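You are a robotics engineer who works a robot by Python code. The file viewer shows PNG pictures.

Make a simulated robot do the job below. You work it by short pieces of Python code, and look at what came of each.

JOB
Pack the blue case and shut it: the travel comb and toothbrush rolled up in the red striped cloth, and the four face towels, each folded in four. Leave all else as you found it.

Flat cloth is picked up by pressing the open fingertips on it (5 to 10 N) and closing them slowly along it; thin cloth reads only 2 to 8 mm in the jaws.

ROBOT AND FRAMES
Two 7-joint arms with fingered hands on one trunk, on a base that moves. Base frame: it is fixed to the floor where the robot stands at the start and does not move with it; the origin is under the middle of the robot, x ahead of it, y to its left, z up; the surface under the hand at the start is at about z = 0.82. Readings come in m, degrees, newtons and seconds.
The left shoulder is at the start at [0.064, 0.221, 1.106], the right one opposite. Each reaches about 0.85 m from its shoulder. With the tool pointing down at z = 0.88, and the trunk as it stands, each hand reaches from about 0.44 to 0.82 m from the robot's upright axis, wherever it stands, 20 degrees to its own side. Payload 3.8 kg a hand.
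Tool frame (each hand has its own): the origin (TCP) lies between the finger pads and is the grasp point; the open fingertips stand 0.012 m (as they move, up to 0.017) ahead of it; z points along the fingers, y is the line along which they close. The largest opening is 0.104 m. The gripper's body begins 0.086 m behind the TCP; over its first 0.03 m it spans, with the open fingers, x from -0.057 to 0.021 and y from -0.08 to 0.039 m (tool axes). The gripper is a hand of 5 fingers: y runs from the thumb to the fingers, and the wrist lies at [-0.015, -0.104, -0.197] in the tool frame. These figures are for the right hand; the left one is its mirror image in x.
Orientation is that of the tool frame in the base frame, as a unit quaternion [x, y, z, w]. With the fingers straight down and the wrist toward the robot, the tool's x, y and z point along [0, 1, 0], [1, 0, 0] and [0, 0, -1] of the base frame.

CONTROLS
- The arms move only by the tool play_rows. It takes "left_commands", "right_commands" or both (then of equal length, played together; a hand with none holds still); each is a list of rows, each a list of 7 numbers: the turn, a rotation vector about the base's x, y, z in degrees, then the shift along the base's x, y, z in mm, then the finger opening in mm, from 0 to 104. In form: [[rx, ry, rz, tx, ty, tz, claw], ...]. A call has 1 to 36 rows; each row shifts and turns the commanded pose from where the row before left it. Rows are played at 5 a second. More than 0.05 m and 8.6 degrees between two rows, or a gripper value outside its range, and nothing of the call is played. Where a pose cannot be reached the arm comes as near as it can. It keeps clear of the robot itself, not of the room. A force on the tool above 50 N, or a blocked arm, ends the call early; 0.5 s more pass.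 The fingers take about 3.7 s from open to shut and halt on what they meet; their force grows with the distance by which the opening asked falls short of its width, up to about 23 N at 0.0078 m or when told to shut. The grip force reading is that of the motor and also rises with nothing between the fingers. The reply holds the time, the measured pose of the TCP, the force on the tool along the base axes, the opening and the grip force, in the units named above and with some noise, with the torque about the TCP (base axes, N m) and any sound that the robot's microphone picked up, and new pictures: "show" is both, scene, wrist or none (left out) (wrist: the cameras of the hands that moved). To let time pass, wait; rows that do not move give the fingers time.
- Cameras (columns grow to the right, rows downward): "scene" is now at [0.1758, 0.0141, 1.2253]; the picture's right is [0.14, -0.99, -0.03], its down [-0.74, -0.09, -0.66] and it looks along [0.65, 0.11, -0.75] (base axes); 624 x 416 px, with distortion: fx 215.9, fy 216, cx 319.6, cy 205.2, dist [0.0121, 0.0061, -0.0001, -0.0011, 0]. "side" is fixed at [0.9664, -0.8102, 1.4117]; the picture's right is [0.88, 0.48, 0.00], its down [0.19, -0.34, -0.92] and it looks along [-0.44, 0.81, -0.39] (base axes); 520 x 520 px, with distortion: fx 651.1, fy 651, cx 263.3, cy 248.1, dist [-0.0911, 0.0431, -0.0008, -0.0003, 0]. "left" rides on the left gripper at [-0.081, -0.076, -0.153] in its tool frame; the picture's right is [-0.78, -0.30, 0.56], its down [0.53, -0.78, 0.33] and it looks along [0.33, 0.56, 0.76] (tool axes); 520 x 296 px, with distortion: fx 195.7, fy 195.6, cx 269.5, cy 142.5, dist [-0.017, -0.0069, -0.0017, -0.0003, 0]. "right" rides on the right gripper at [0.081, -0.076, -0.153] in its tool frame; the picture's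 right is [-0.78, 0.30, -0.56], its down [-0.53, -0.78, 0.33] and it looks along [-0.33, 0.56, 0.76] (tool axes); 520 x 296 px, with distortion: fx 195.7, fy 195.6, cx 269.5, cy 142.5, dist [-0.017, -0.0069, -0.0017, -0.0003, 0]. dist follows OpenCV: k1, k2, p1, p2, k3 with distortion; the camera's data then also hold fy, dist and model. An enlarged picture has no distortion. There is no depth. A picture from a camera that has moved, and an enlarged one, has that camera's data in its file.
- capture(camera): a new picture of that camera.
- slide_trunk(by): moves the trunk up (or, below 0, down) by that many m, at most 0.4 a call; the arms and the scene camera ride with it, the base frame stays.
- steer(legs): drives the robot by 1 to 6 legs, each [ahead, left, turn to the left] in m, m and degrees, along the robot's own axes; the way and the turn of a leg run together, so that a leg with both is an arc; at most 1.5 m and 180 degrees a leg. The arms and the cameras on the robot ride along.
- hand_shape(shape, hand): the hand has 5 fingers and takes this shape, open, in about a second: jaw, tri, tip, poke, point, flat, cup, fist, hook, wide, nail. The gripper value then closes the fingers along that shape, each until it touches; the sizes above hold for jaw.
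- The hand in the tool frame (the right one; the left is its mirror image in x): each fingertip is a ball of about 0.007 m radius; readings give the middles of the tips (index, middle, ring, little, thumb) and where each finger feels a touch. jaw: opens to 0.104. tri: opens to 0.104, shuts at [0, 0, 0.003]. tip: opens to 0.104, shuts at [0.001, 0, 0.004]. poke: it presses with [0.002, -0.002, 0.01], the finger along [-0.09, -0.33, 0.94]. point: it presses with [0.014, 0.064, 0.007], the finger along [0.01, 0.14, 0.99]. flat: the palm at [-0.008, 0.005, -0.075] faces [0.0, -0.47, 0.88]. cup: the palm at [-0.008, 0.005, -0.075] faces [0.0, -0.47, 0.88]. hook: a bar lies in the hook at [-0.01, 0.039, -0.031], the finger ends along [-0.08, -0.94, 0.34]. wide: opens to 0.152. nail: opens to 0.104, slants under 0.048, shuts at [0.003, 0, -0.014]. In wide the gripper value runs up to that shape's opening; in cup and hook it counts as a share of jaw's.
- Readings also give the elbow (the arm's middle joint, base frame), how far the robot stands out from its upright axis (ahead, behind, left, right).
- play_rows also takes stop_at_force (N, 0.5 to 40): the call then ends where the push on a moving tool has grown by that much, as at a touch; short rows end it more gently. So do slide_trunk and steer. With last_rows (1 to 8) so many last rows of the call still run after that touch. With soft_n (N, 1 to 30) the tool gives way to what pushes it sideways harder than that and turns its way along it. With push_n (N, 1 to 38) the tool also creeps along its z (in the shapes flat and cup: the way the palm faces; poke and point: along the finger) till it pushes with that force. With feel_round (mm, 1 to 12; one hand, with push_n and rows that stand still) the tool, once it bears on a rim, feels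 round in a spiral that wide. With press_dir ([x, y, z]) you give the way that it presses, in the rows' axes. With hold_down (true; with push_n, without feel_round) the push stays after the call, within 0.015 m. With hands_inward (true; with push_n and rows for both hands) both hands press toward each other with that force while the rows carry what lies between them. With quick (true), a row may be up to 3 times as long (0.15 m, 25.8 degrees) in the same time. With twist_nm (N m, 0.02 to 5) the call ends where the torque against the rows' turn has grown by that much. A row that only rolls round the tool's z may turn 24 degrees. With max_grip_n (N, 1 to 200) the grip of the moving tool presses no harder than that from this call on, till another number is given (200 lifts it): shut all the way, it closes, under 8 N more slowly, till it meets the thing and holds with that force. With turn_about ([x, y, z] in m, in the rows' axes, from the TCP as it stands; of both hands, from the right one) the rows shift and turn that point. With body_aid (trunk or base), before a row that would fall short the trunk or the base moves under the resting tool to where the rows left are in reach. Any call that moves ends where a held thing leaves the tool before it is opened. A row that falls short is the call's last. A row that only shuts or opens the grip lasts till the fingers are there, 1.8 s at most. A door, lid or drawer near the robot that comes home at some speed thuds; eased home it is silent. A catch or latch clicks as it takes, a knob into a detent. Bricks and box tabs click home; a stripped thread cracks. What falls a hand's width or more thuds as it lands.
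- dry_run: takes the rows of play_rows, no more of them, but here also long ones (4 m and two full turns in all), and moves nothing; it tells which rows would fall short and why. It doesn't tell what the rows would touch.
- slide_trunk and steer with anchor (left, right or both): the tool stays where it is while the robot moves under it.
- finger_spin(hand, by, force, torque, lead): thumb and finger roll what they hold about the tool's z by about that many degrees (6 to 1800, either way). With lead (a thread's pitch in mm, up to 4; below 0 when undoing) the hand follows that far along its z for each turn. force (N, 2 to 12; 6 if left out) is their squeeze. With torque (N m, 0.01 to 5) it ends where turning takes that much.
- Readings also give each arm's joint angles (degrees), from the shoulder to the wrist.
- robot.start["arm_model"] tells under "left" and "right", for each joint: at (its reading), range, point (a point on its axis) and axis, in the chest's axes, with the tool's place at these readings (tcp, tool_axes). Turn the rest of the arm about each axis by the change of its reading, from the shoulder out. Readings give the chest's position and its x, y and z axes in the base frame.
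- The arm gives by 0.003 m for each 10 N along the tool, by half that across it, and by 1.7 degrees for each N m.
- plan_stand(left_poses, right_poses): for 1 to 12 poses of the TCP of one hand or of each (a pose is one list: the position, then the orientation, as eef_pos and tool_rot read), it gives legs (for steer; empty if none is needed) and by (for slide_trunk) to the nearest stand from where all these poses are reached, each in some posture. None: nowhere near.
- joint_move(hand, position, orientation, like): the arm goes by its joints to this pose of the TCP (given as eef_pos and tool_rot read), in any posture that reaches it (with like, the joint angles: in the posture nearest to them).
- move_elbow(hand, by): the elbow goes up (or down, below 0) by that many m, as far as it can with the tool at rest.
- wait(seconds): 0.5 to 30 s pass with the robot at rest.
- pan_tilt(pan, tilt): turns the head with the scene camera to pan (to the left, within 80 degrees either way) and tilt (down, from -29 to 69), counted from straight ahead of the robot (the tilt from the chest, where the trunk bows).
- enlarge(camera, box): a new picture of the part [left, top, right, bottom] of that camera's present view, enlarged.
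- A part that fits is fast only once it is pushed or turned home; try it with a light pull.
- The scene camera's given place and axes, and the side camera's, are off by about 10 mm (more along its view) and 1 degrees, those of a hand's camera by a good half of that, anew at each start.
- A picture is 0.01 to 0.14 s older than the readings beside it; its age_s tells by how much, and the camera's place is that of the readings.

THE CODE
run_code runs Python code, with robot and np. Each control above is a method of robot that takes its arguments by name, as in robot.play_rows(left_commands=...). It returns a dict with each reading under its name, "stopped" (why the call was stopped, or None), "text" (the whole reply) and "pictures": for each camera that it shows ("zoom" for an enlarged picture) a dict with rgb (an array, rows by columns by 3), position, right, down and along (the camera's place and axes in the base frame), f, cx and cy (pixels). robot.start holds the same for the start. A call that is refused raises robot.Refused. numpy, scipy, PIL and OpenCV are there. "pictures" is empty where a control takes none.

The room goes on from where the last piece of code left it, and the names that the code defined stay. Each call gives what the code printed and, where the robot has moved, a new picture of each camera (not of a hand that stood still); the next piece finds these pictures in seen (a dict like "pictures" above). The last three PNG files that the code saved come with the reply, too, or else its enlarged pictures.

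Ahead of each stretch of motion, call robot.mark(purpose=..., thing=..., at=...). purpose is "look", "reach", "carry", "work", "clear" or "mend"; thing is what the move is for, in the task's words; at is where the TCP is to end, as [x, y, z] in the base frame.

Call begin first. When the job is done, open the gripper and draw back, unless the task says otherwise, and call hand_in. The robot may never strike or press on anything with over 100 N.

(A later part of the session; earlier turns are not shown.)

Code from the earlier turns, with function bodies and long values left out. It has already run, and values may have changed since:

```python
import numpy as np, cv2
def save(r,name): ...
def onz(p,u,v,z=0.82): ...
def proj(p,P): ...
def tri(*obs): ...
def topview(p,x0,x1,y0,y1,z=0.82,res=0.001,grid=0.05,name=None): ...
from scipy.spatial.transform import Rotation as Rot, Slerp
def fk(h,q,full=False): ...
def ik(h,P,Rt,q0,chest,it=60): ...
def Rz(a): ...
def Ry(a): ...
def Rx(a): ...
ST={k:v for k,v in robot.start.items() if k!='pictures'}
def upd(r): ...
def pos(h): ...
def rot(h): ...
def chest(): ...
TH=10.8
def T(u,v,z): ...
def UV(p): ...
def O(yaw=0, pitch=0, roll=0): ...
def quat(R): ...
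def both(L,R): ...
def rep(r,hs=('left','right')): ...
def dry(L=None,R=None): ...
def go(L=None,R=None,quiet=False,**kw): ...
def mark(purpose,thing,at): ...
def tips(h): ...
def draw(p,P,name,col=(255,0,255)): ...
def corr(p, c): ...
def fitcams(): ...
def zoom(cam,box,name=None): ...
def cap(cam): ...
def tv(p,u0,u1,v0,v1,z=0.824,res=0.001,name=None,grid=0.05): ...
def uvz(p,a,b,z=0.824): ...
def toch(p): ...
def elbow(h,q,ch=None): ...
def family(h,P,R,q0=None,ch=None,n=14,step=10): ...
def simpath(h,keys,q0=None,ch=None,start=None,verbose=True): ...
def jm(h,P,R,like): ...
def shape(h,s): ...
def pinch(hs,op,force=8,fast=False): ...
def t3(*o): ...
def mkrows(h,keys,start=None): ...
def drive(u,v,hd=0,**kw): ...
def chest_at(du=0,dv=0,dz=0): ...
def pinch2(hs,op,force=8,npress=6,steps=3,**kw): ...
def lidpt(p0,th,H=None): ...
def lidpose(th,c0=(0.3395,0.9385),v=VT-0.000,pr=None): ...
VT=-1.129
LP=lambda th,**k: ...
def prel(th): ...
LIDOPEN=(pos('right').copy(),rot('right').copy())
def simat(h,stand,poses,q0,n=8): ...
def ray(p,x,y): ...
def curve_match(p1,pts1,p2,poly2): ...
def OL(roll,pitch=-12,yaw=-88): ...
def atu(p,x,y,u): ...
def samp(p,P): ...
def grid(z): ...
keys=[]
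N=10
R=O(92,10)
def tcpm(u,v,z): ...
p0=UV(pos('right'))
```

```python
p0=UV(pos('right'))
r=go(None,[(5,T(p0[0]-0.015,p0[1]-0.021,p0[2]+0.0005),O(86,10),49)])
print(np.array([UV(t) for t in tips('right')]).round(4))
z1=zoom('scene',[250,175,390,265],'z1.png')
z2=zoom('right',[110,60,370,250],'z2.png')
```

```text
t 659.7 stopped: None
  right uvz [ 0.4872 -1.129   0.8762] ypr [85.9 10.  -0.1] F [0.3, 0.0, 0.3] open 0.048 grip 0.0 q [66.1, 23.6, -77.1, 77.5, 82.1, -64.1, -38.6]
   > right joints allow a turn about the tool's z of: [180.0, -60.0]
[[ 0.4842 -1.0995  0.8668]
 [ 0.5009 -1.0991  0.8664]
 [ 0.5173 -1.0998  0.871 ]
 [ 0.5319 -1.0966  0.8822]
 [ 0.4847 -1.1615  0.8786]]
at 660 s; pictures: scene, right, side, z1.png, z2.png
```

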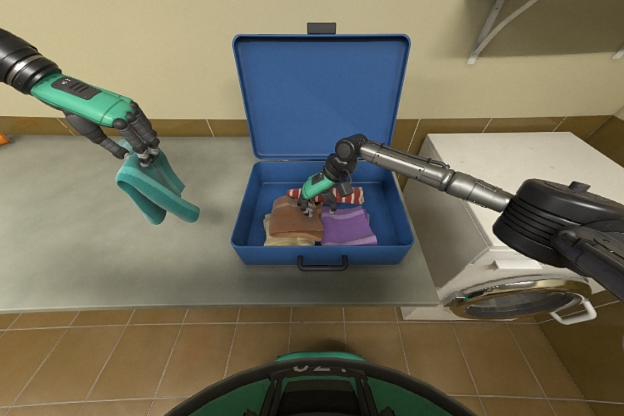

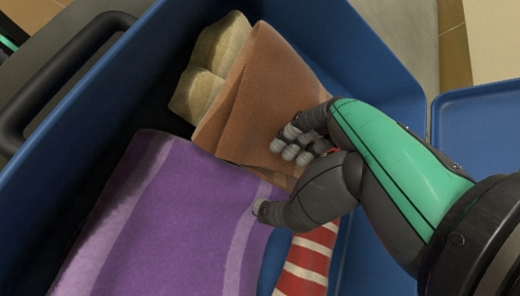

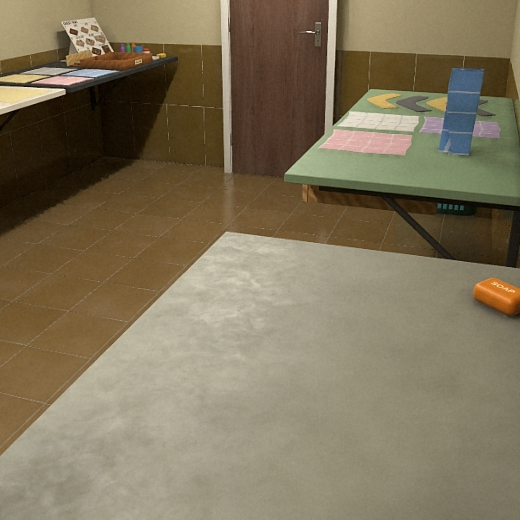

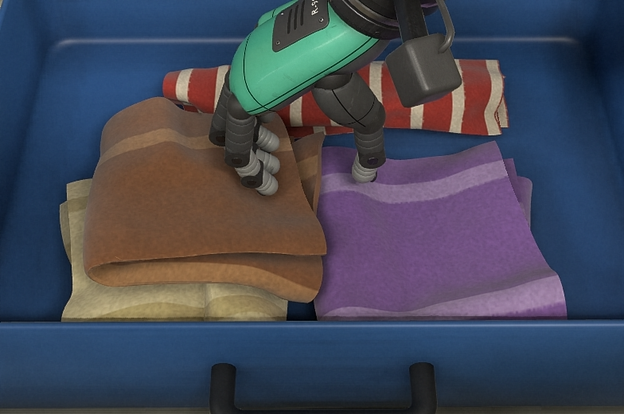

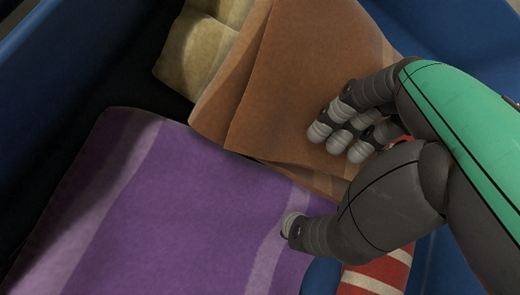

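```python
p0=UV(pos('right'))
U=0.468
Rk=[(2,T(p0[0],p0[1]-0.004,0.915),O(86,8),49),(3,T(0.485,-1.19,1.01),O(80,2),49),(5,T(0.485,-1.37,1.07),O(55,-4),44),(6,T(0.49,-1.50,1.12),O(25,-8),36)]
Lk=[(4,None,None,0),(6,T(0.455,-0.90,1.10),O(-90,2),0),(6,T(U,-1.04,1.065),O(-90,8),0)]
d=dry(Lk,Rk)
simpath('left',Lk);simpath('right',Rk)
```

```text
every row is in reach
left fingertips at the last pose, as now bent (base frame): [[0.653, -0.947, 1.059], [0.669, -0.944, 1.059], [0.683, -0.933, 1.064], [0.697, -0.933, 1.076], [0.651, -0.928, 1.065]]
right fingertips at the last pose, as now bent (base frame): [[0.785, -1.359, 1.12], [0.796, -1.372, 1.121], [0.805, -1.386, 1.125], [0.814, -1.397, 1.137], [0.738, -1.4, 1.113]]
left max err 0.0003 lowest elbow 1.132 [ 63.  32. -44.  95.  83. -96. -38.] [ 0.2592 -0.7695  1.1319]
right max err 0.0000 lowest elbow 1.128 [ 66.  88. -53. 105.  98. -55.  -9.] [ 0.0608 -1.6374  1.2433]
at 660 s; pictures: scene, side
```

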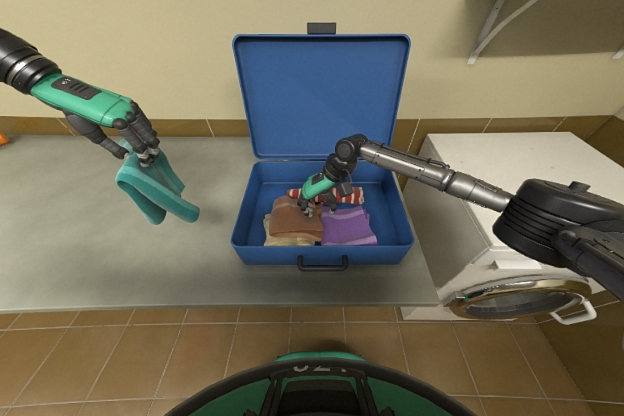

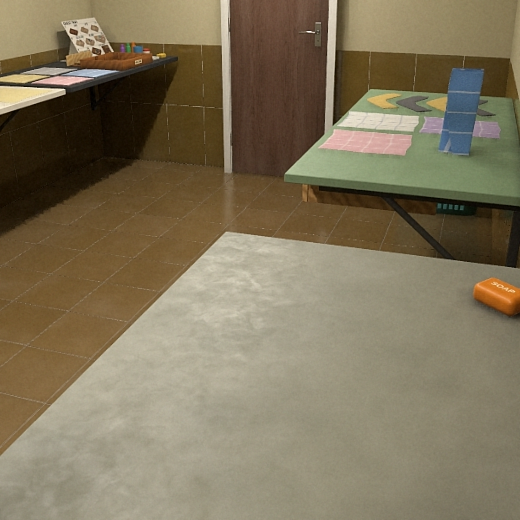

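```python
lay=[(3,T(U,-1.085,1.018),O(-90,14),0),(3,T(U,-1.13,0.997),O(-90,19),0),(3,T(U,-1.18,0.970),O(-90,22),0),(3,T(U,-1.23,0.937),O(-90,25),0),(3,T(U,-1.275,0.907),O(-90,25),0)]
d=dry(Lk+lay,None)
simpath('left',Lk+lay)
print([j['range'] for j in robot.start['arm_model']['left']['joints']] if 'joints' in robot.start['arm_model']['left'] else robot.start['arm_model']['left'])
```

```text
left hand would fall short: row 20, 21, 22, 23, 24, 25, 26, 27, 28, 29, 30, 31 (row 20: the arm would meet the other arm; short by 0.005 m and 1.0 degrees; the last pose is in reach with the trunk moved by -0.15 m; with body_aid the robot looks for a place from which the rows are in reach)
left fingertips at the last pose, as now bent (base frame): [[0.696, -1.175, 0.897], [0.712, -1.172, 0.897], [0.727, -1.164, 0.904], [0.742, -1.168, 0.916], [0.696, -1.16, 0.909]]
left max err 0.0003 lowest elbow 1.123 [ 68. -15. -69.  46.  61. -82. -35.] [ 0.2784 -1.006   1.1389]
{'at': [7.78, 51.52, 34.26, 139.9, 62.43, -103.78, 22.88], 'range': [[-66.0, 170.0], [-23.0, 147.0], [-147.0, 147.0], [2.0, 144.0], [-164.0, 164.0], [-115.0, 115.0], [-172.0, 172.0]], 'point': [[0.0397, 0.152, 0.0002], [0.0397, 0.221, 0.0002], [0.0471, 0.2896, -0.0538], [0.0868, 0.46, -0.1635], [0.1501, 0.4437, -0.0763], [0.2448, 0.3604, 0.1077], [0.2855, 0.3601, 0.0707]], 'axis': [[0.0, -1.0, -0.0001], [0.9908, 0.0, 0.1356], [-0.0844, -0.7829, 0.6164], [0.6455, -0.5142, -0.5648], [-0.4244, 0.3733, -0.8249], [-0.2642, -0.9225, -0.2815], [-0.74, 0.0067, 0.6726]], 'slides': [False, False, False, False, False, False, False], 'tcp': [0.3841, 0.3438, -0.0666], 'tool_axes': [[0.0029, 1.0, -0.0067], [0.9825, -0.0016, 0.1862], [0.1862, -0.0072, -0.9825]]}
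at 660 s; pictures: scene, side
```

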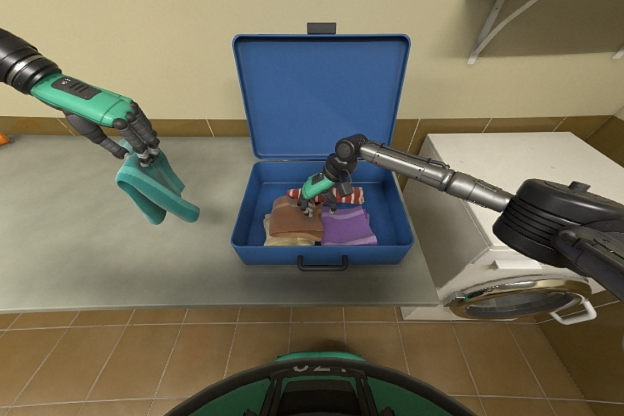

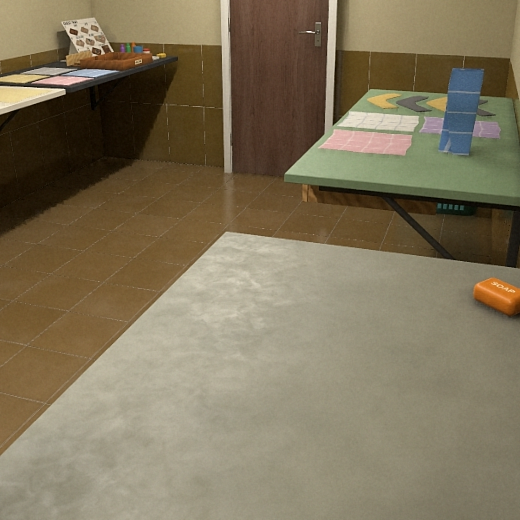

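```python
d=dry(Lk+lay,Rk+[(15,None,None,36)])
if d['text'].startswith('every row'):
    mark('carry','teal face towel into the blue case',T(U,-1.275,0.905))
    r=go(Lk,Rk)
    z1=zoom('scene',[210,110,420,270],'z1.png')
```

```text
every row is in reach
left fingertips at the last pose, as now bent (base frame): [[0.696, -1.175, 0.897], [0.712, -1.172, 0.897], [0.727, -1.164, 0.904], [0.742, -1.168, 0.916], [0.696, -1.16, 0.909]]
right fingertips at the last pose, as now bent (base frame): [[0.785, -1.359, 1.12], [0.796, -1.372, 1.121], [0.805, -1.386, 1.125], [0.814, -1.397, 1.137], [0.738, -1.4, 1.113]]
t 663.6 stopped: None
  left uvz [ 0.4686 -1.0405  1.0647] ypr [-90.1   7.7  -0.1] F [-0.7, -0.7, -0.6] open 0.0058 grip 22.5 q [62.0, 31.1, -42.9, 94.5, 82.9, -96.5, -38.3]
  right uvz [ 0.4902 -1.5006  1.12  ] ypr [24.8 -8.2 -0.1] F [0.0, -0.2, -0.1] open 0.0362 grip 0.1 q [64.2, 87.7, -51.3, 105.7, 97.9, -54.9, -8.9]
   > left joints allow a turn about the tool's z of: [130.0, -220.0]
   > right joints allow a turn about the tool's z of: [180.0, -150.0]
at 664 s; pictures: scene, right, left, side, z1.png
```

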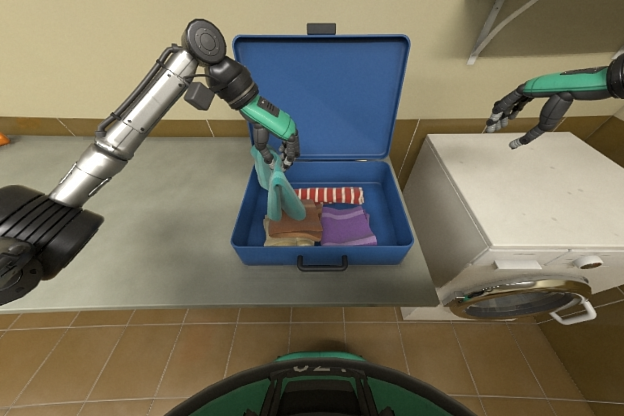

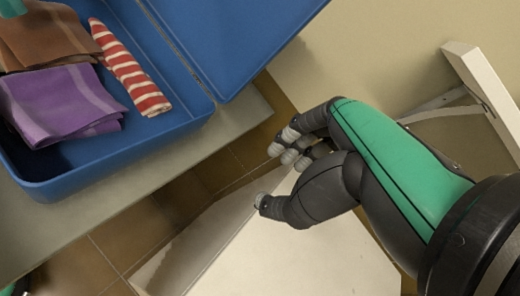

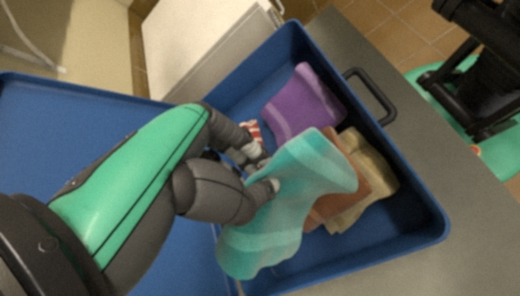

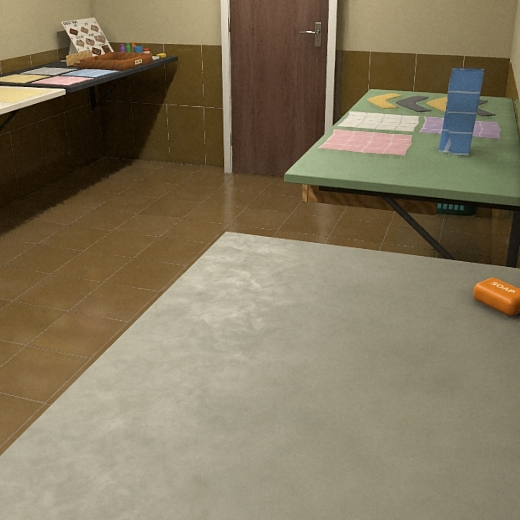

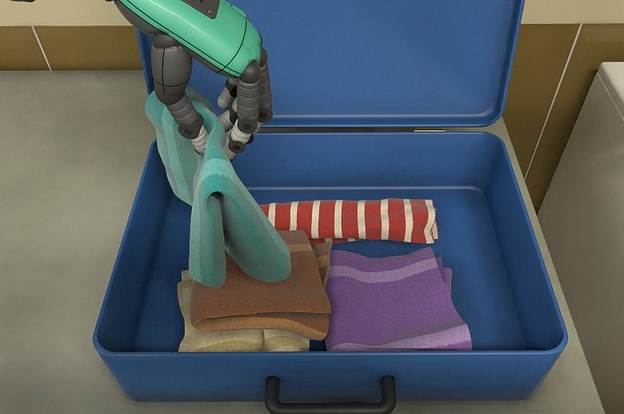

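```python
r=go(lay[:2],None)
z1=zoom('scene',[230,130,410,270],'z1.png')
z2=zoom('right',[0,0,200,150],'z2.png')
```

```text
t 668.3 stopped: None
  left uvz [ 0.4669 -1.1298  0.9974] ypr [-89.7  19.1  -0. ] F [-0.8, -0.1, -0.3] open 0.0054 grip 22.5 q [65.6, 16.4, -57.7, 85.4, 69.8, -93.9, -31.2]
   > left joints allow a turn about the tool's z of: [70.0, -180.0]
at 669 s; pictures: scene, left, side, z1.png, z2.png
```

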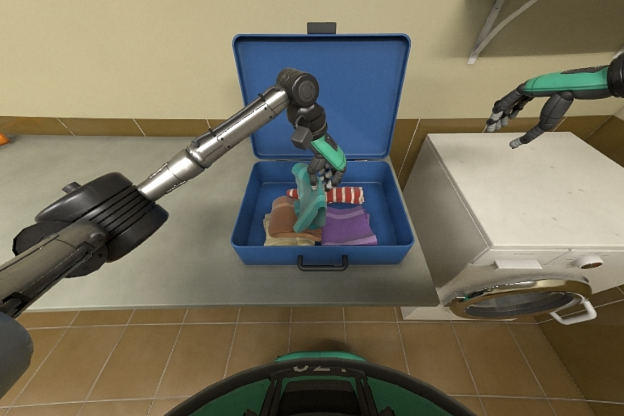

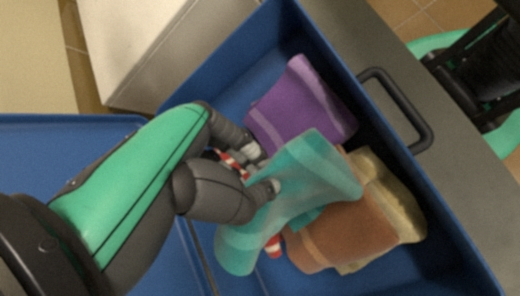

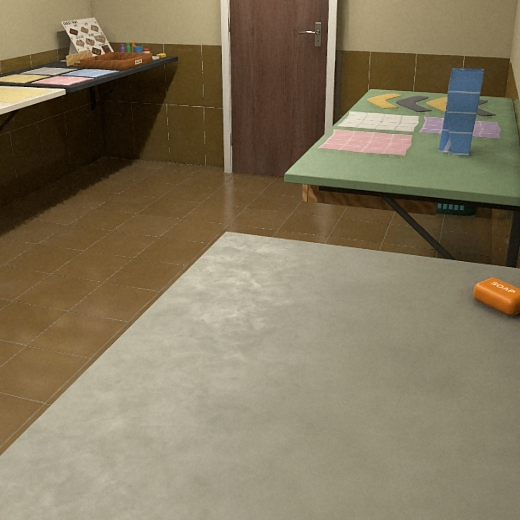

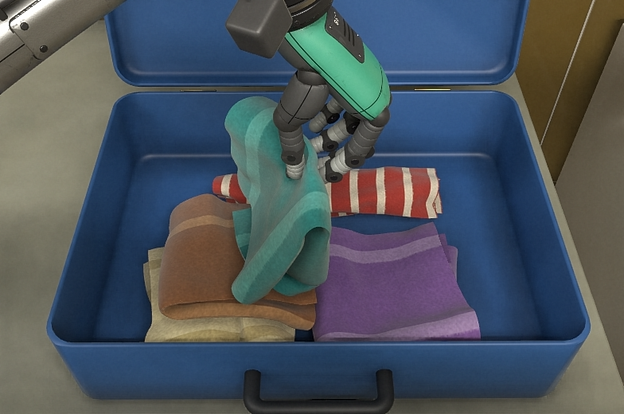

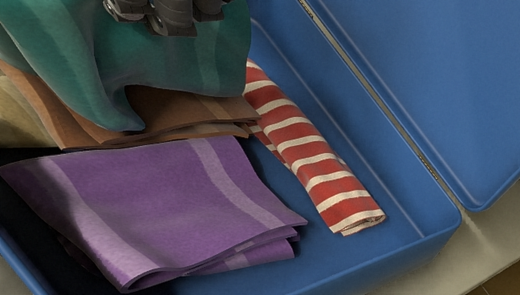

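```python
r=go([(5,T(U,-1.20,0.978),O(-90,22),0)],None)
z1=zoom('scene',[250,150,410,270],'z1.png')
z2=zoom('right',[0,0,200,150],'z2.png')
```

```text
t 670.2 stopped: None
  left uvz [ 0.4687 -1.2001  0.9783] ypr [-89.9  21.7   0.2] F [-0.9, -0.1, -0.4] open 0.0054 grip 23.0 q [68.2, 3.5, -62.4, 72.6, 65.2, -91.4, -30.0]
   > left joints allow a turn about the tool's z of: [40.0, -140.0]
at 671 s; pictures: scene, left, side, z1.png, z2.png
```

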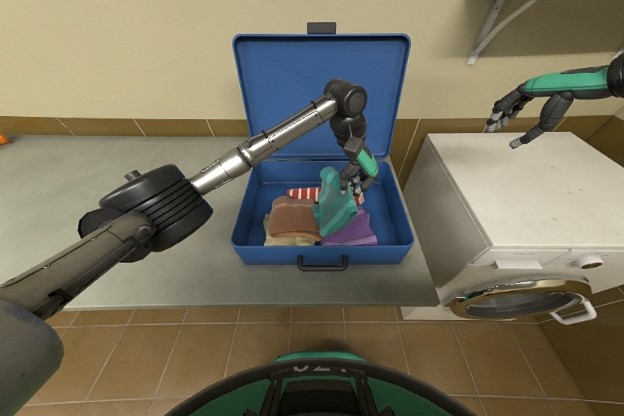

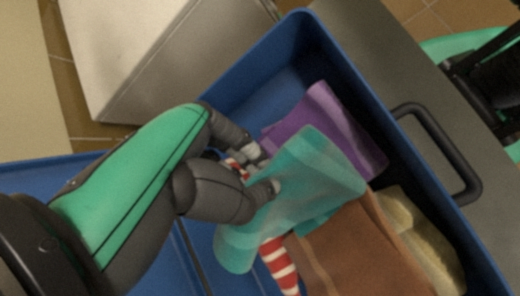

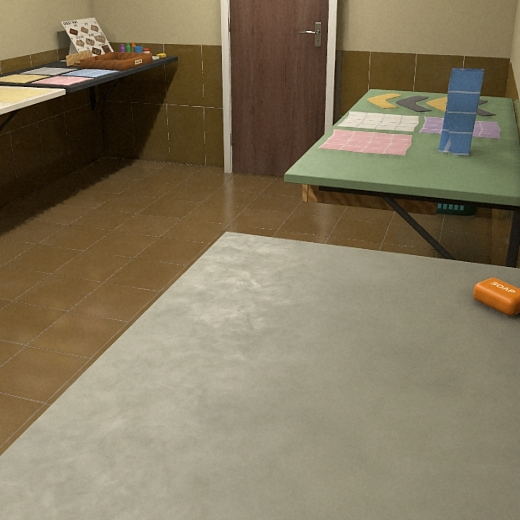

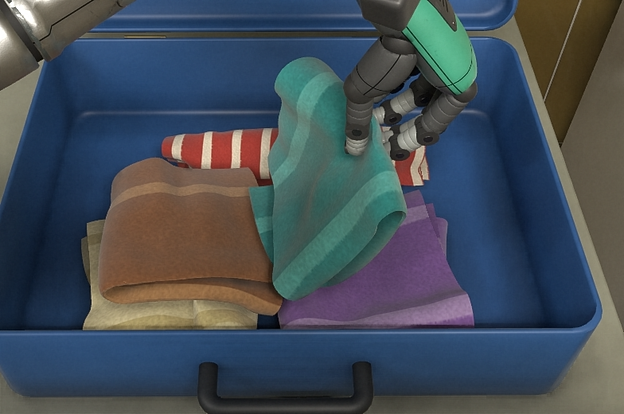

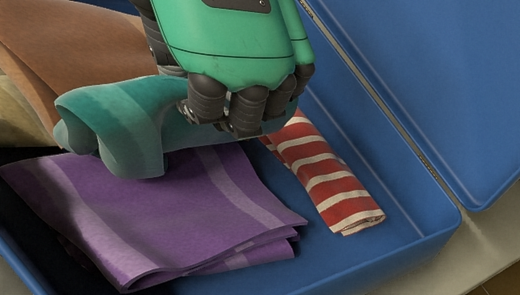

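```python
z1=zoom('scene',[300,175,380,250],'z1.png')
z2=zoom('right',[5,10,115,90],'z2.png')
z3=zoom('left',[200,100,400,280],'z3.png')
```

```text
at 671 s; pictures: z1.png, z2.png, z3.png
```

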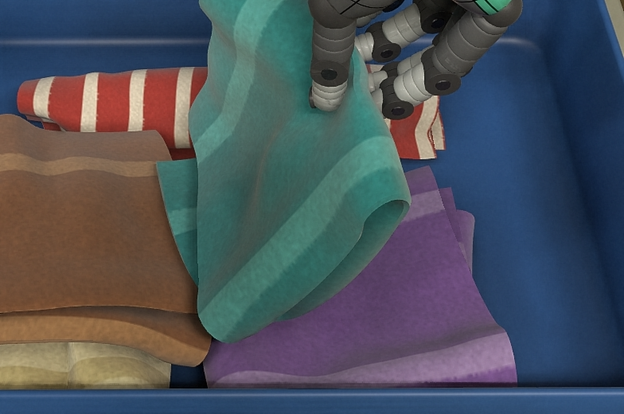

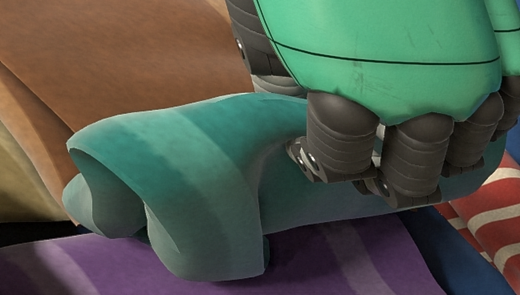

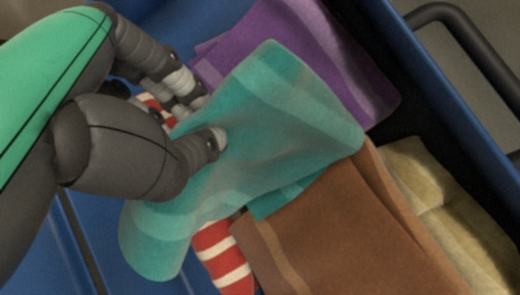

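```python
r=go([(3,T(U,-1.243,0.958),O(-90,23),0),(2,T(U,-1.266,0.935),O(-90,23),0)],None,stop_at_force=6)
z1=zoom('scene',[300,175,400,250],'z1.png')
z2=zoom('right',[0,20,160,150],'z2.png')
z3=zoom('left',[200,100,400,280],'z3.png')
```

```text
t 674.8 stopped: None
  left uvz [ 0.4675 -1.2662  0.9341] ypr [-90.5  23.2  -0.1] F [-0.9, 0.0, -0.1] open 0.0054 grip 22.9 q [74.9, -8.4, -77.1, 53.9, 73.5, -79.6, -30.9]
   > left joints allow a turn about the tool's z of: [20.0, -100.0]
at 675 s; pictures: scene, left, side, z1.png, z2.png, z3.png
```

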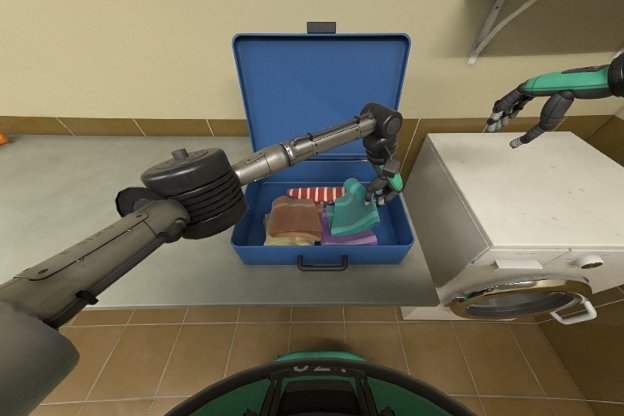

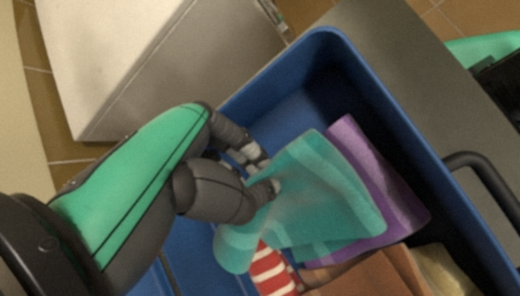

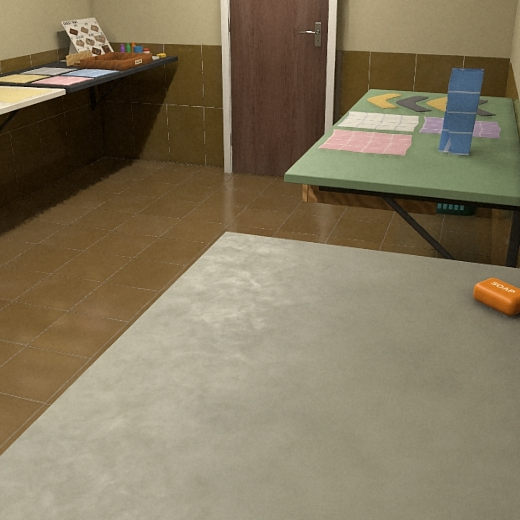

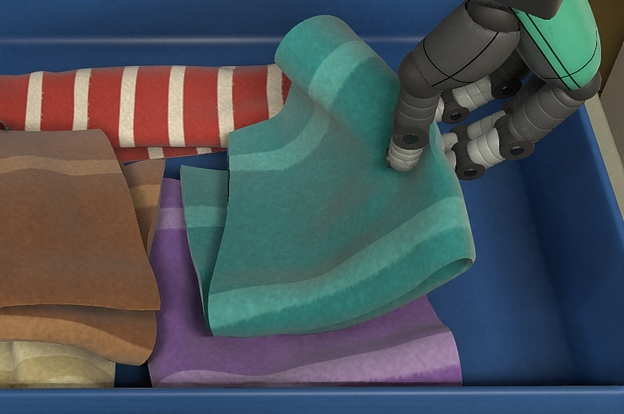

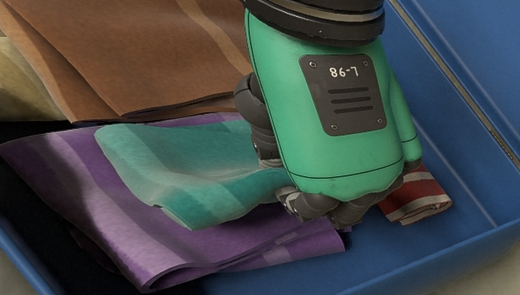

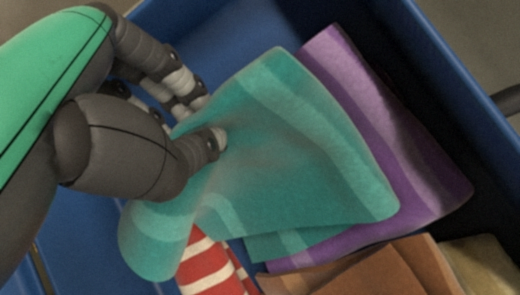

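```python
r=go([(4,T(U-0.002,-1.281,0.896),O(-95,21),0)],None,stop_at_force=4)
z1=zoom('scene',[300,175,400,250],'z1.png')
z2=zoom('right',[0,20,160,150],'z2.png')
z3=zoom('left',[200,100,400,280],'z3.png')
```

```text
t 677.2 stopped: None
  left uvz [ 0.4659 -1.2811  0.8958] ypr [-94.6  21.3  -0.1] F [-0.8, -0.1, 0.0] open 0.0054 grip 22.9 q [75.1, -11.4, -84.8, 47.2, 80.8, -71.8, -37.6]
   > left joints allow a turn about the tool's z of: [10.0, -100.0]
at 677 s; pictures: scene, left, side, z1.png, z2.png, z3.png
```

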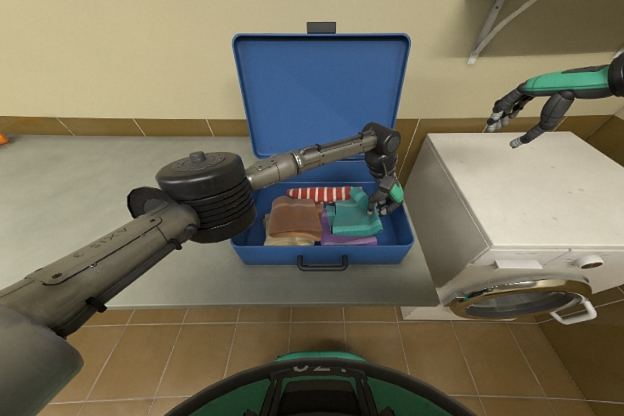

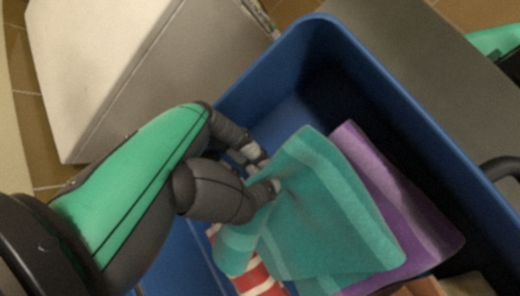

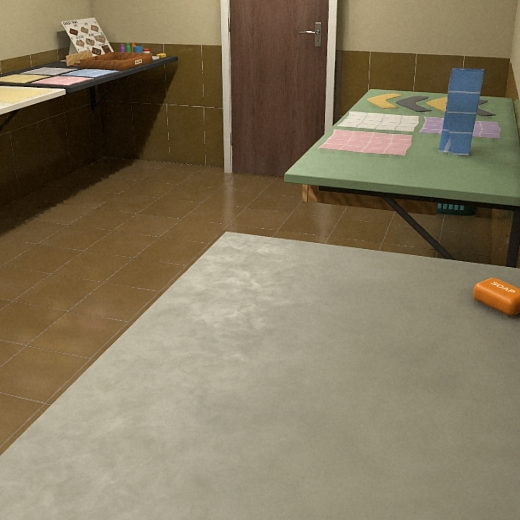

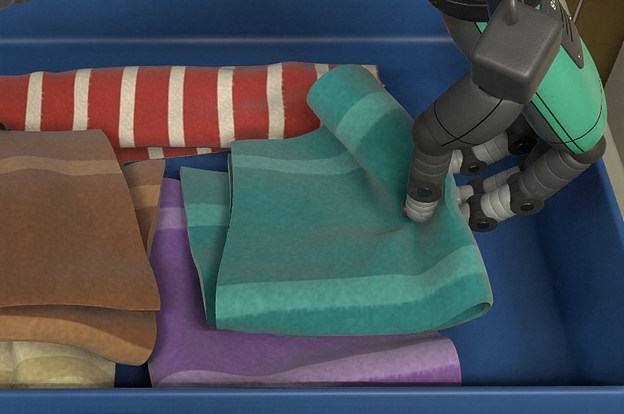

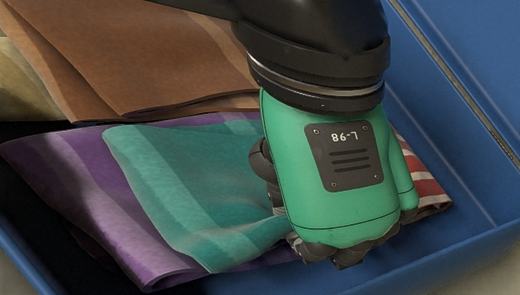

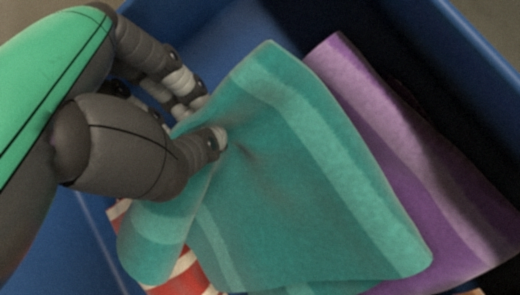

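```python
mark('clear','teal face towel',T(U,-1.25,0.99))
r=go([(4,T(U-0.002,-1.283,0.898),O(-95,16),26),(3,T(U-0.002,-1.283,0.925),O(-95,14),38),(3,T(U-0.002,-1.265,0.975),O(-92,10),42)],None)
z1=zoom('scene',[300,175,400,250],'z1.png')
z2=zoom('right',[0,20,160,150],'z2.png')
z3=zoom('left',[200,100,400,280],'z3.png')
```

```text
t 679.6 stopped: None
  left uvz [ 0.4667 -1.2636  0.9761] ypr [-92.4  10.    0.4] F [-0.8, 0.2, -0.3] open 0.0426 grip 0.0 q [79.5, 3.7, -80.4, 68.2, 87.6, -69.2, -31.3]
   > left joints allow a turn about the tool's z of: [40.0, -130.0]
at 680 s; pictures: scene, left, side, z1.png, z2.png, z3.png
```

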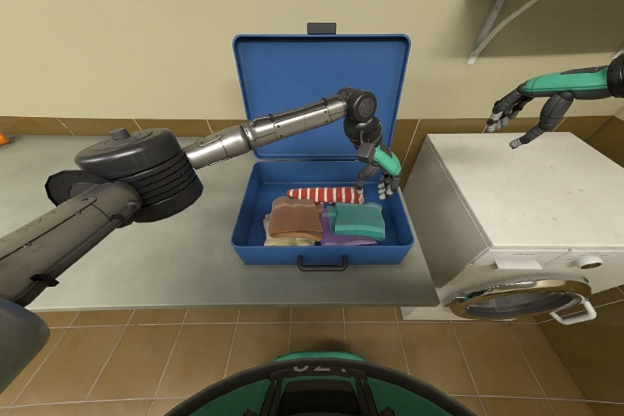

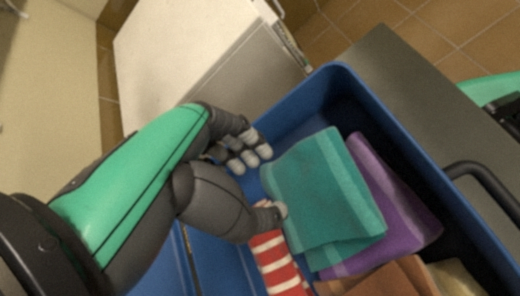

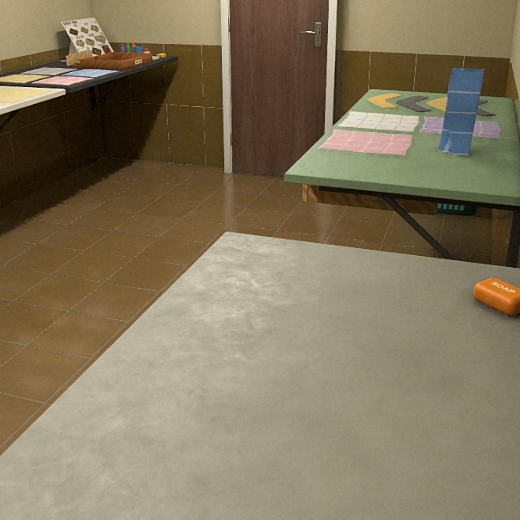

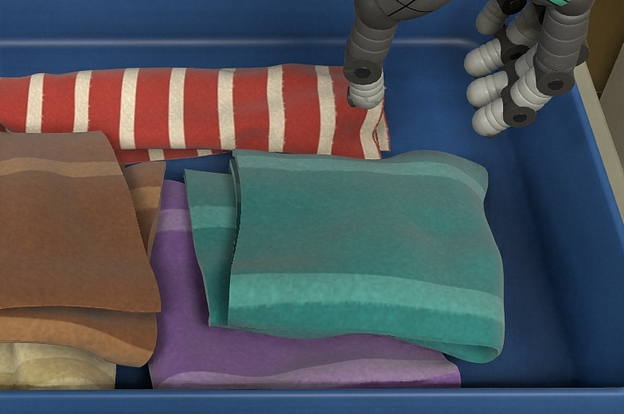

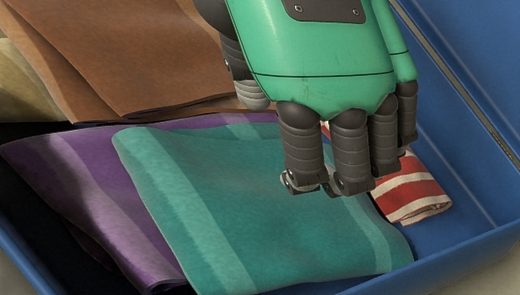

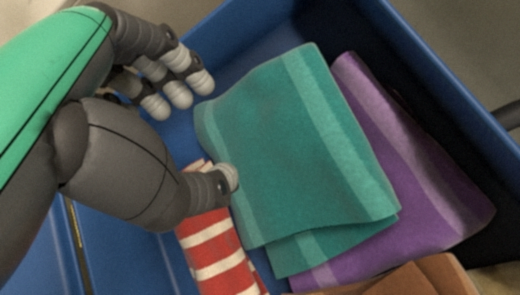

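```python
print('teal near fold', t3((z1,500,325),(z3,313,45)))
print('teal top near corner', t3((z1,229,305),(z3,400,208),(z2,113,135)))
print('teal top far corner', t3((z1,233,152),(z3,243,250)))
print('teal bottom far corner', t3((z1,185,170),(z3,276,278)))
print('orange top far / bottom far', uvz(z1,108,132,0.862),uvz(z1,165,161,0.858))
print({k:v for k,v in ST.items() if 'chest' in k or 'trunk' in k or 'robot' in k})
print(LIDOPEN, UV(LIDOPEN[0]) if isinstance(LIDOPEN,(tuple,list)) else '')
for th in (105,100,90,80,60,40,20,0): 
    p,R=LP(th);print(th,UV(p),prel(th)+th)
poses=[list(LP(th)[0])+list(quat(LP(th)[1])) for th in (104,90,75,60,45,30,15,0)]
print(robot.plan_stand(right_poses=poses)['text'])
```

```text
teal near fold (array([ 0.3969, -1.2918,  0.9076]), [0.0009, 0.0009])
teal top near corner (array([ 0.419 , -1.1736,  0.8913]), [0.0028, 0.0064, 0.005])
teal top far corner (array([ 0.5613, -1.1864,  0.8377]), [0.0022, 0.0022])
teal bottom far corner (array([ 0.5363, -1.1576,  0.8506]), [0.0029, 0.0029])
orange top far / bottom far [ 0.558  -1.1123  0.862 ] [ 0.5393 -1.1441  0.858 ]
{'trunk travel left (down, up)': [-0.317, 0.139], 'robot x, y, heading': [0.206, -1.1074, 10.7], 'chest position': [0.194, -1.1083, 1.2461], 'chest axes': [[0.9817, 0.1827, -0.0527], [-0.183, 0.9831, -0.0002], [0.0518, 0.0098, 0.9986]]}
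(array([ 0.9597, -0.9676,  1.2456]), array([[-0.1947,  0.9788,  0.0634],
       [ 0.9808,  0.1938,  0.0204],
       [ 0.0077,  0.0661, -0.9978]])) [ 0.7614 -1.1303  1.2456]
105 [ 0.7618 -1.129   1.2444] -3.6666666666666714
100 [ 0.7341 -1.129   1.2514] -4.0
90 [ 0.6771 -1.129   1.258 ] -7.0
80 [ 0.6198 -1.129   1.2546] -10.0
60 [ 0.5107 -1.129   1.2184] -26.307692307692307
40 [ 0.4205 -1.129   1.1472] -42.61538461538461
20 [ 0.36   -1.129   1.0494] -58.92307692307692
0 [ 0.3366 -1.129   0.9367] -78.0
legs: [[0.0, -0.075, 0.0], [0.0, 0.0, 30.0]]
by: 0.1
at 680 s; pictures: scene, side
```

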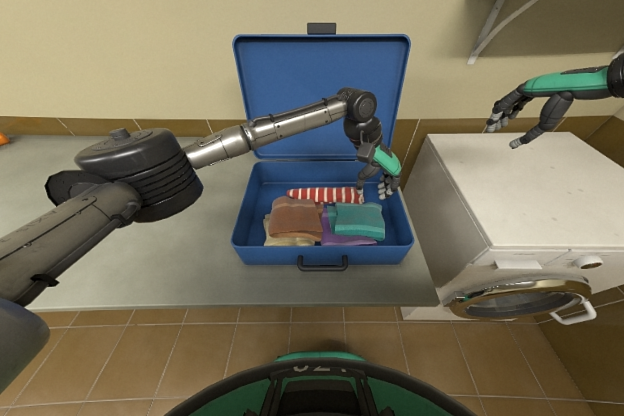

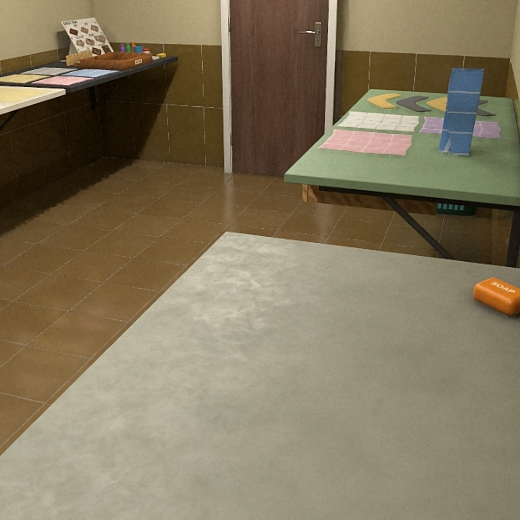

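```python
print(ST['stands out'])
rng=np.array(robot.start['arm_model']['right']['range']);print(rng.tolist())
def chest_at(u,v,hd,dz=0):
    x,y,h=ST['robot x, y, heading'];cp,ca=chest()
    Rr=Rz(TH+hd-h)
    return (T(u,v,0)+Rr@(cp-np.array([x,y,0]))+np.array([0,0,dz]),ca@Rr.T)
def simlid(u,v,hd,dz=0,ths=np.arange(105,-1,-5),verbose=False):
    ch=chest_at(u,v,hd,dz);q=np.array(ST['right_joint angles'],float)
    # blend from the present pose (riding along) to the lid pose
    x,y,h=ST['robot x, y, heading'];Rr=Rz(TH+hd-h)
    p0=T(u,v,0)+Rr@(pos('right')-np.array([x,y,0]))+np.array([0,0,dz]);R0=Rr@rot('right')
    p1,R1=LP(105);rv=Rot.from_matrix(R1@R0.T).as_rotvec()
    for s in np.linspace(0.1,1,10): q,e=ik('right',p0+(p1-p0)*s,Rot.from_rotvec(rv*s).as_matrix()@R0,q,ch)
    em=0;mg=999;ez=9
    for th in ths:
        p,R=LP(th);q,e=ik('right',p,R,q,ch);em=max(em,e);m=np.minimum(q-rng[:,0],rng[:,1]-q).min();mg=min(mg,m);el=UV(elbow('right',q,ch));ez=min(ez,el[2])
        if verbose: print(th,round(e,4),q.round(0),el.round(3))
    return em,mg,ez
for (u,v,hd,dz) in [(0.05,-0.955,0,0),(-0.107,-0.953,0,0),(-0.005,-1.202,30,0.1),(-0.005,-1.202,30,0),(-0.005,-1.127,30,0),(-0.005,-1.127,20,0),(-0.005,-1.127,10,0),(-0.005,-1.127,0,0),(-0.03,-1.05,20,0),(-0.05,-1.0,25,0),(0,-1.0,0,0.1),(0,-1.127,15,0.1)]:
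    print((u,v,hd,dz),np.round(simlid(u,v,hd,dz),4))
```

```text
[0.56, 0.36, 0.35, 0.57]
[[-66.0, 170.0], [-23.0, 147.0], [-147.0, 147.0], [2.0, 144.0], [-164.0, 164.0], [-115.0, 115.0], [-172.0, 172.0]]
(0.05, -0.955, 0, 0) [0.1665 2.     1.2283]
(-0.107, -0.953, 0, 0) [0.1215 3.6217 1.1146]
(-0.005, -1.202, 30, 0.1) [0.1493 2.     1.2875]
(-0.005, -1.202, 30, 0) [0.119  2.     1.2467]
(-0.005, -1.127, 30, 0) [0.1382 2.     1.2339]
(-0.005, -1.127, 20, 0) [0.1278 2.     1.2269]
(-0.005, -1.127, 10, 0) [0.3902 2.     0.9965]
(-0.005, -1.127, 0, 0) [0.4291 2.     0.9987]
(-0.03, -1.05, 20, 0) [0.1496 2.     1.2247]
(-0.05, -1.0, 25, 0) [0.103  2.     1.0735]
(0, -1.0, 0, 0.1) [0.0246 2.     1.1187]
(0, -1.127, 15, 0.1) [0.0016 2.     1.0734]
at 680 s; pictures: none, as the robot has not moved
```

```python
Lk=[(3,T(0.462,-1.21,1.02),O(-85,5),48),(9,T(0.43,-0.92,1.04),O(-40,-8),60)]
Rk=[(12,T(0.625,-1.301,1.285),O(0,-4),32)]
d=dry(Lk,Rk)
simpath('left',Lk);q=simpath('right',Rk)
ch=chest_at(0.05,-0.955,0)
q2=simpath('right',[(4,T(0.762,VT,1.272),O(0,-3.8),32),(2,LIDOPEN[0],LIDOPEN[1],32),(6,LP(92)[0],LP(92)[1],0),(6,LP(80)[0],LP(80)[1],0)],q0=q,ch=ch,start=(T(0.68,VT,1.285),O(0,-4),32))
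```

```text
every row is in reach
left fingertips at the last pose, as now bent (base frame): [[0.616, -0.843, 1.04], [0.625, -0.828, 1.04], [0.632, -0.813, 1.043], [0.641, -0.8, 1.056], [0.57, -0.81, 1.033]]
right fingertips at the last pose, as now bent (base frame): [[0.881, -1.15, 1.282], [0.885, -1.167, 1.282], [0.887, -1.183, 1.286], [0.892, -1.197, 1.299], [0.832, -1.166, 1.28]]
left max err 0.0000 lowest elbow 1.183 [ 68.  84. -69. 128.  82. -44.   6.] [ 0.0835 -0.6173  1.2289]
right max err 0.0000 lowest elbow 1.224 [ 99.  30. -58.  71.  58. -91.  33.] [ 0.2832 -1.4713  1.2897]
right max err 0.0002 lowest elbow 1.254 [ 91.  43. -56.  99.  57. -91.  45.] [ 0.3059 -1.3584  1.2542]
at 680 s; pictures: scene, side
```

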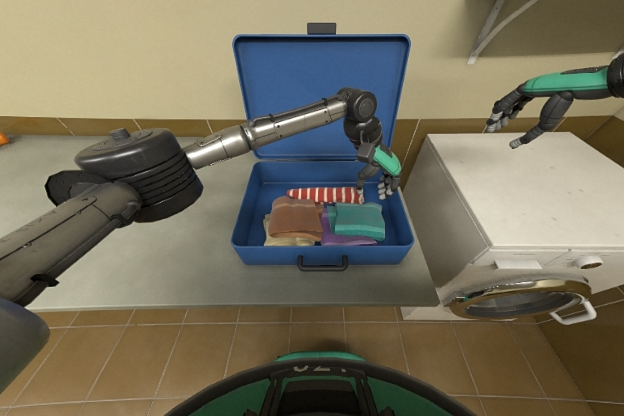

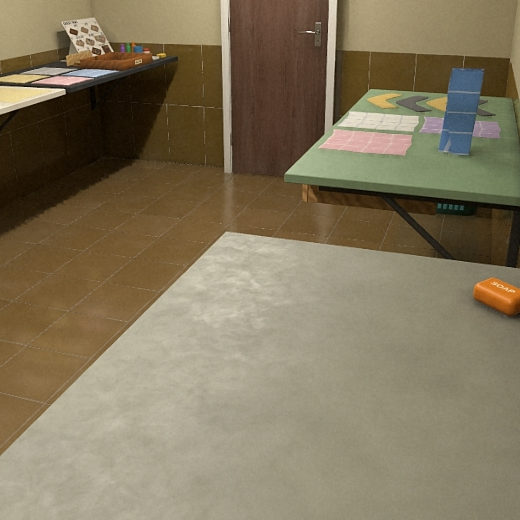

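```python
mark('reach','lid of the blue case',LIDOPEN[0])
r=go(Lk,Rk)
z1=zoom('scene',[250,170,400,265],'z1.png')
```

```text
t 682.6 stopped: None
  left uvz [ 0.4296 -0.9203  1.0398] ypr [-39.8  -8.2  -0.3] F [-0.5, 0.1, -0.2] open 0.0586 grip 0.0 q [68.0, 84.0, -68.6, 128.2, 81.9, -43.7, 6.1]
  right uvz [ 0.6255 -1.3016  1.2848] ypr [-0.  -3.8  0.2] F [-0.2, -0.5, 0.3] open 0.0326 grip 0.0 q [100.2, 30.2, -59.2, 71.3, 59.3, -91.1, 32.8]
   > left joints allow a turn about the tool's z of: [190.0, -140.0]
   > right joints allow a turn about the tool's z of: [80.0, -70.0]
at 683 s; pictures: scene, right, left, side, z1.png
```

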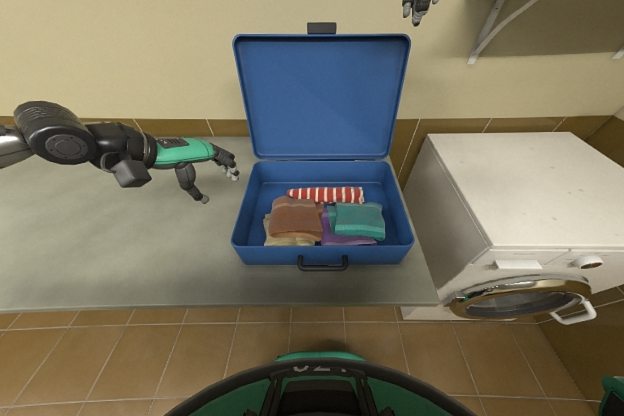

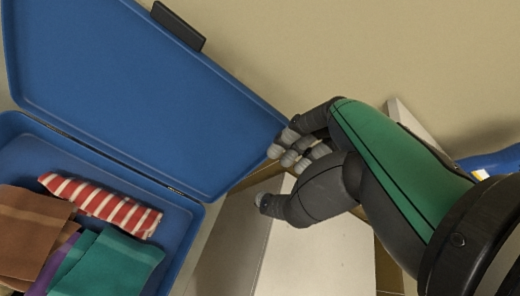

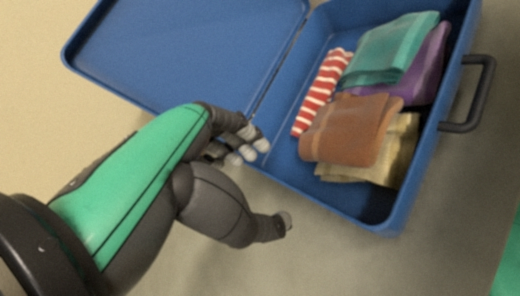

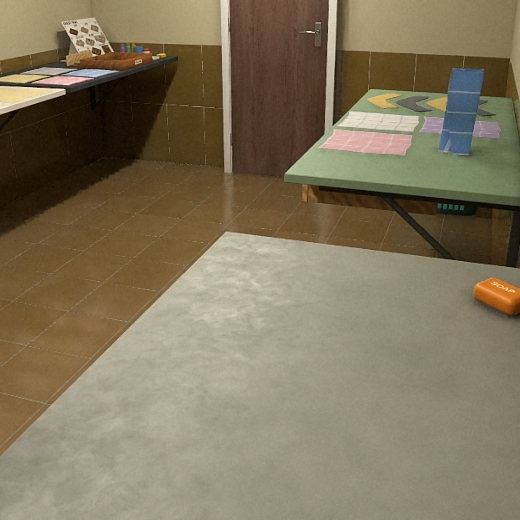

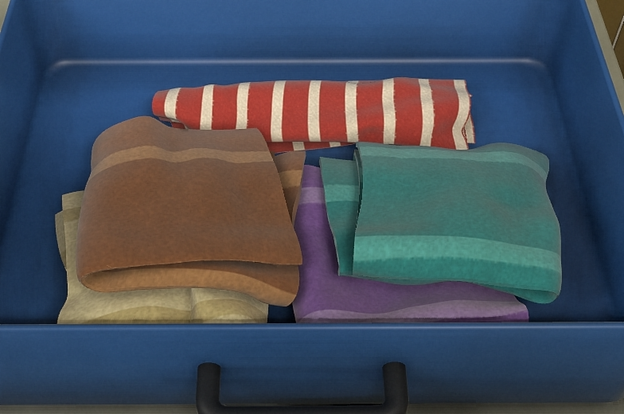

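```python
z1=zoom('scene',[280,178,372,215],'z1.png')
z2=zoom('right',[20,160,180,255],'z2.png')
z3=zoom('left',[275,0,475,200],'z3.png')
```

```text
at 683 s; pictures: z1.png, z2.png, z3.png
```

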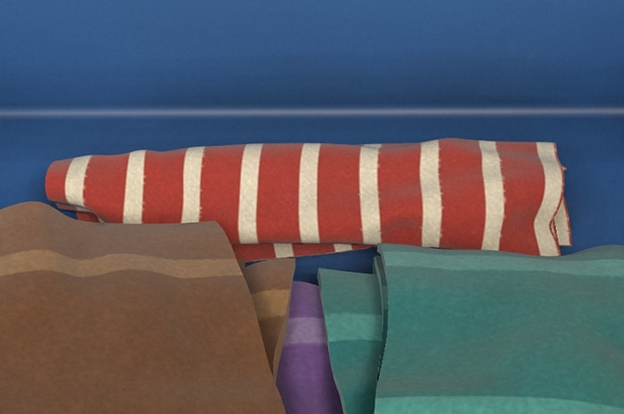

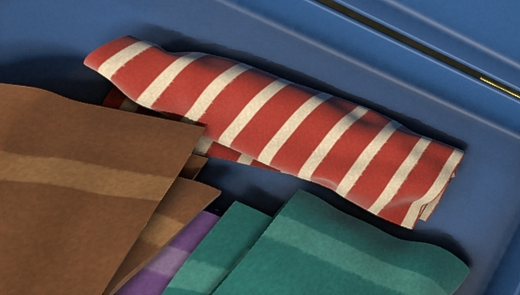

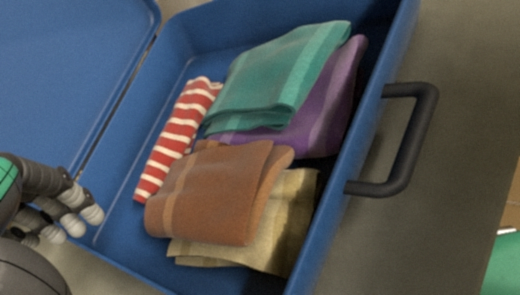

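```python
mark('reach','lid of the blue case',LIDOPEN[0])
r=drive(0.05,-0.955,0)
keys=[(3,T(0.745,-1.130,1.285),O(0,-3.8),32),(2,T(0.762,-1.1303,1.272),O(0,-3.8),32)]
d=dry(None,keys+[(2,LIDOPEN[0],LIDOPEN[1],32),(6,LP(92)[0],LP(92)[1],0),(6,LP(80)[0],LP(80)[1],0)])
if d['text'].startswith('every row'):
    r=go(None,keys)
    z1=zoom('right',[210,110,350,240],'z1.png')
    ps=cap('scene');print(proj(ps,T(0.762,-1.13,1.25)))
```

```text
t 684.7 stopped: None
  left uvz [ 0.4856 -0.7481  1.0399] ypr [-40.   -8.2  -0.3] F [-0.8, -0.2, -0.3] open 0.0586 grip 0.0 q [68.0, 83.9, -68.6, 128.2, 81.9, -43.8, 6.0]
  right uvz [ 0.6799 -1.1293  1.285 ] ypr [-0.  -3.8  0. ] F [-0.4, -0.3, -0.1] open 0.0326 grip 0.0 q [100.2, 30.2, -59.2, 71.3, 59.3, -91.2, 32.7]
robot uv [ 0.0536 -0.9551] hd -0.5 [0.69, 0.38, 0.58, 0.43]
every row is in reach
right fingertips at the last pose, as now bent (base frame): [[0.843, -0.983, 1.255], [0.846, -0.999, 1.255], [0.848, -1.015, 1.259], [0.851, -1.03, 1.271], [0.797, -0.998, 1.247]]
t 686.2 stopped: None
  right uvz [ 0.7614 -1.1304  1.2718] ypr [-0.  -3.8  0. ] F [0.1, -0.2, 0.1] open 0.0326 grip 0.1 q [104.8, 13.6, -60.2, 36.0, 56.3, -79.3, 17.8]
   > right joints allow a turn about the tool's z of: [30.0, -20.0]
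[[395.1728  27.4079]]
at 686 s; pictures: scene, right, left, side, z1.png
```

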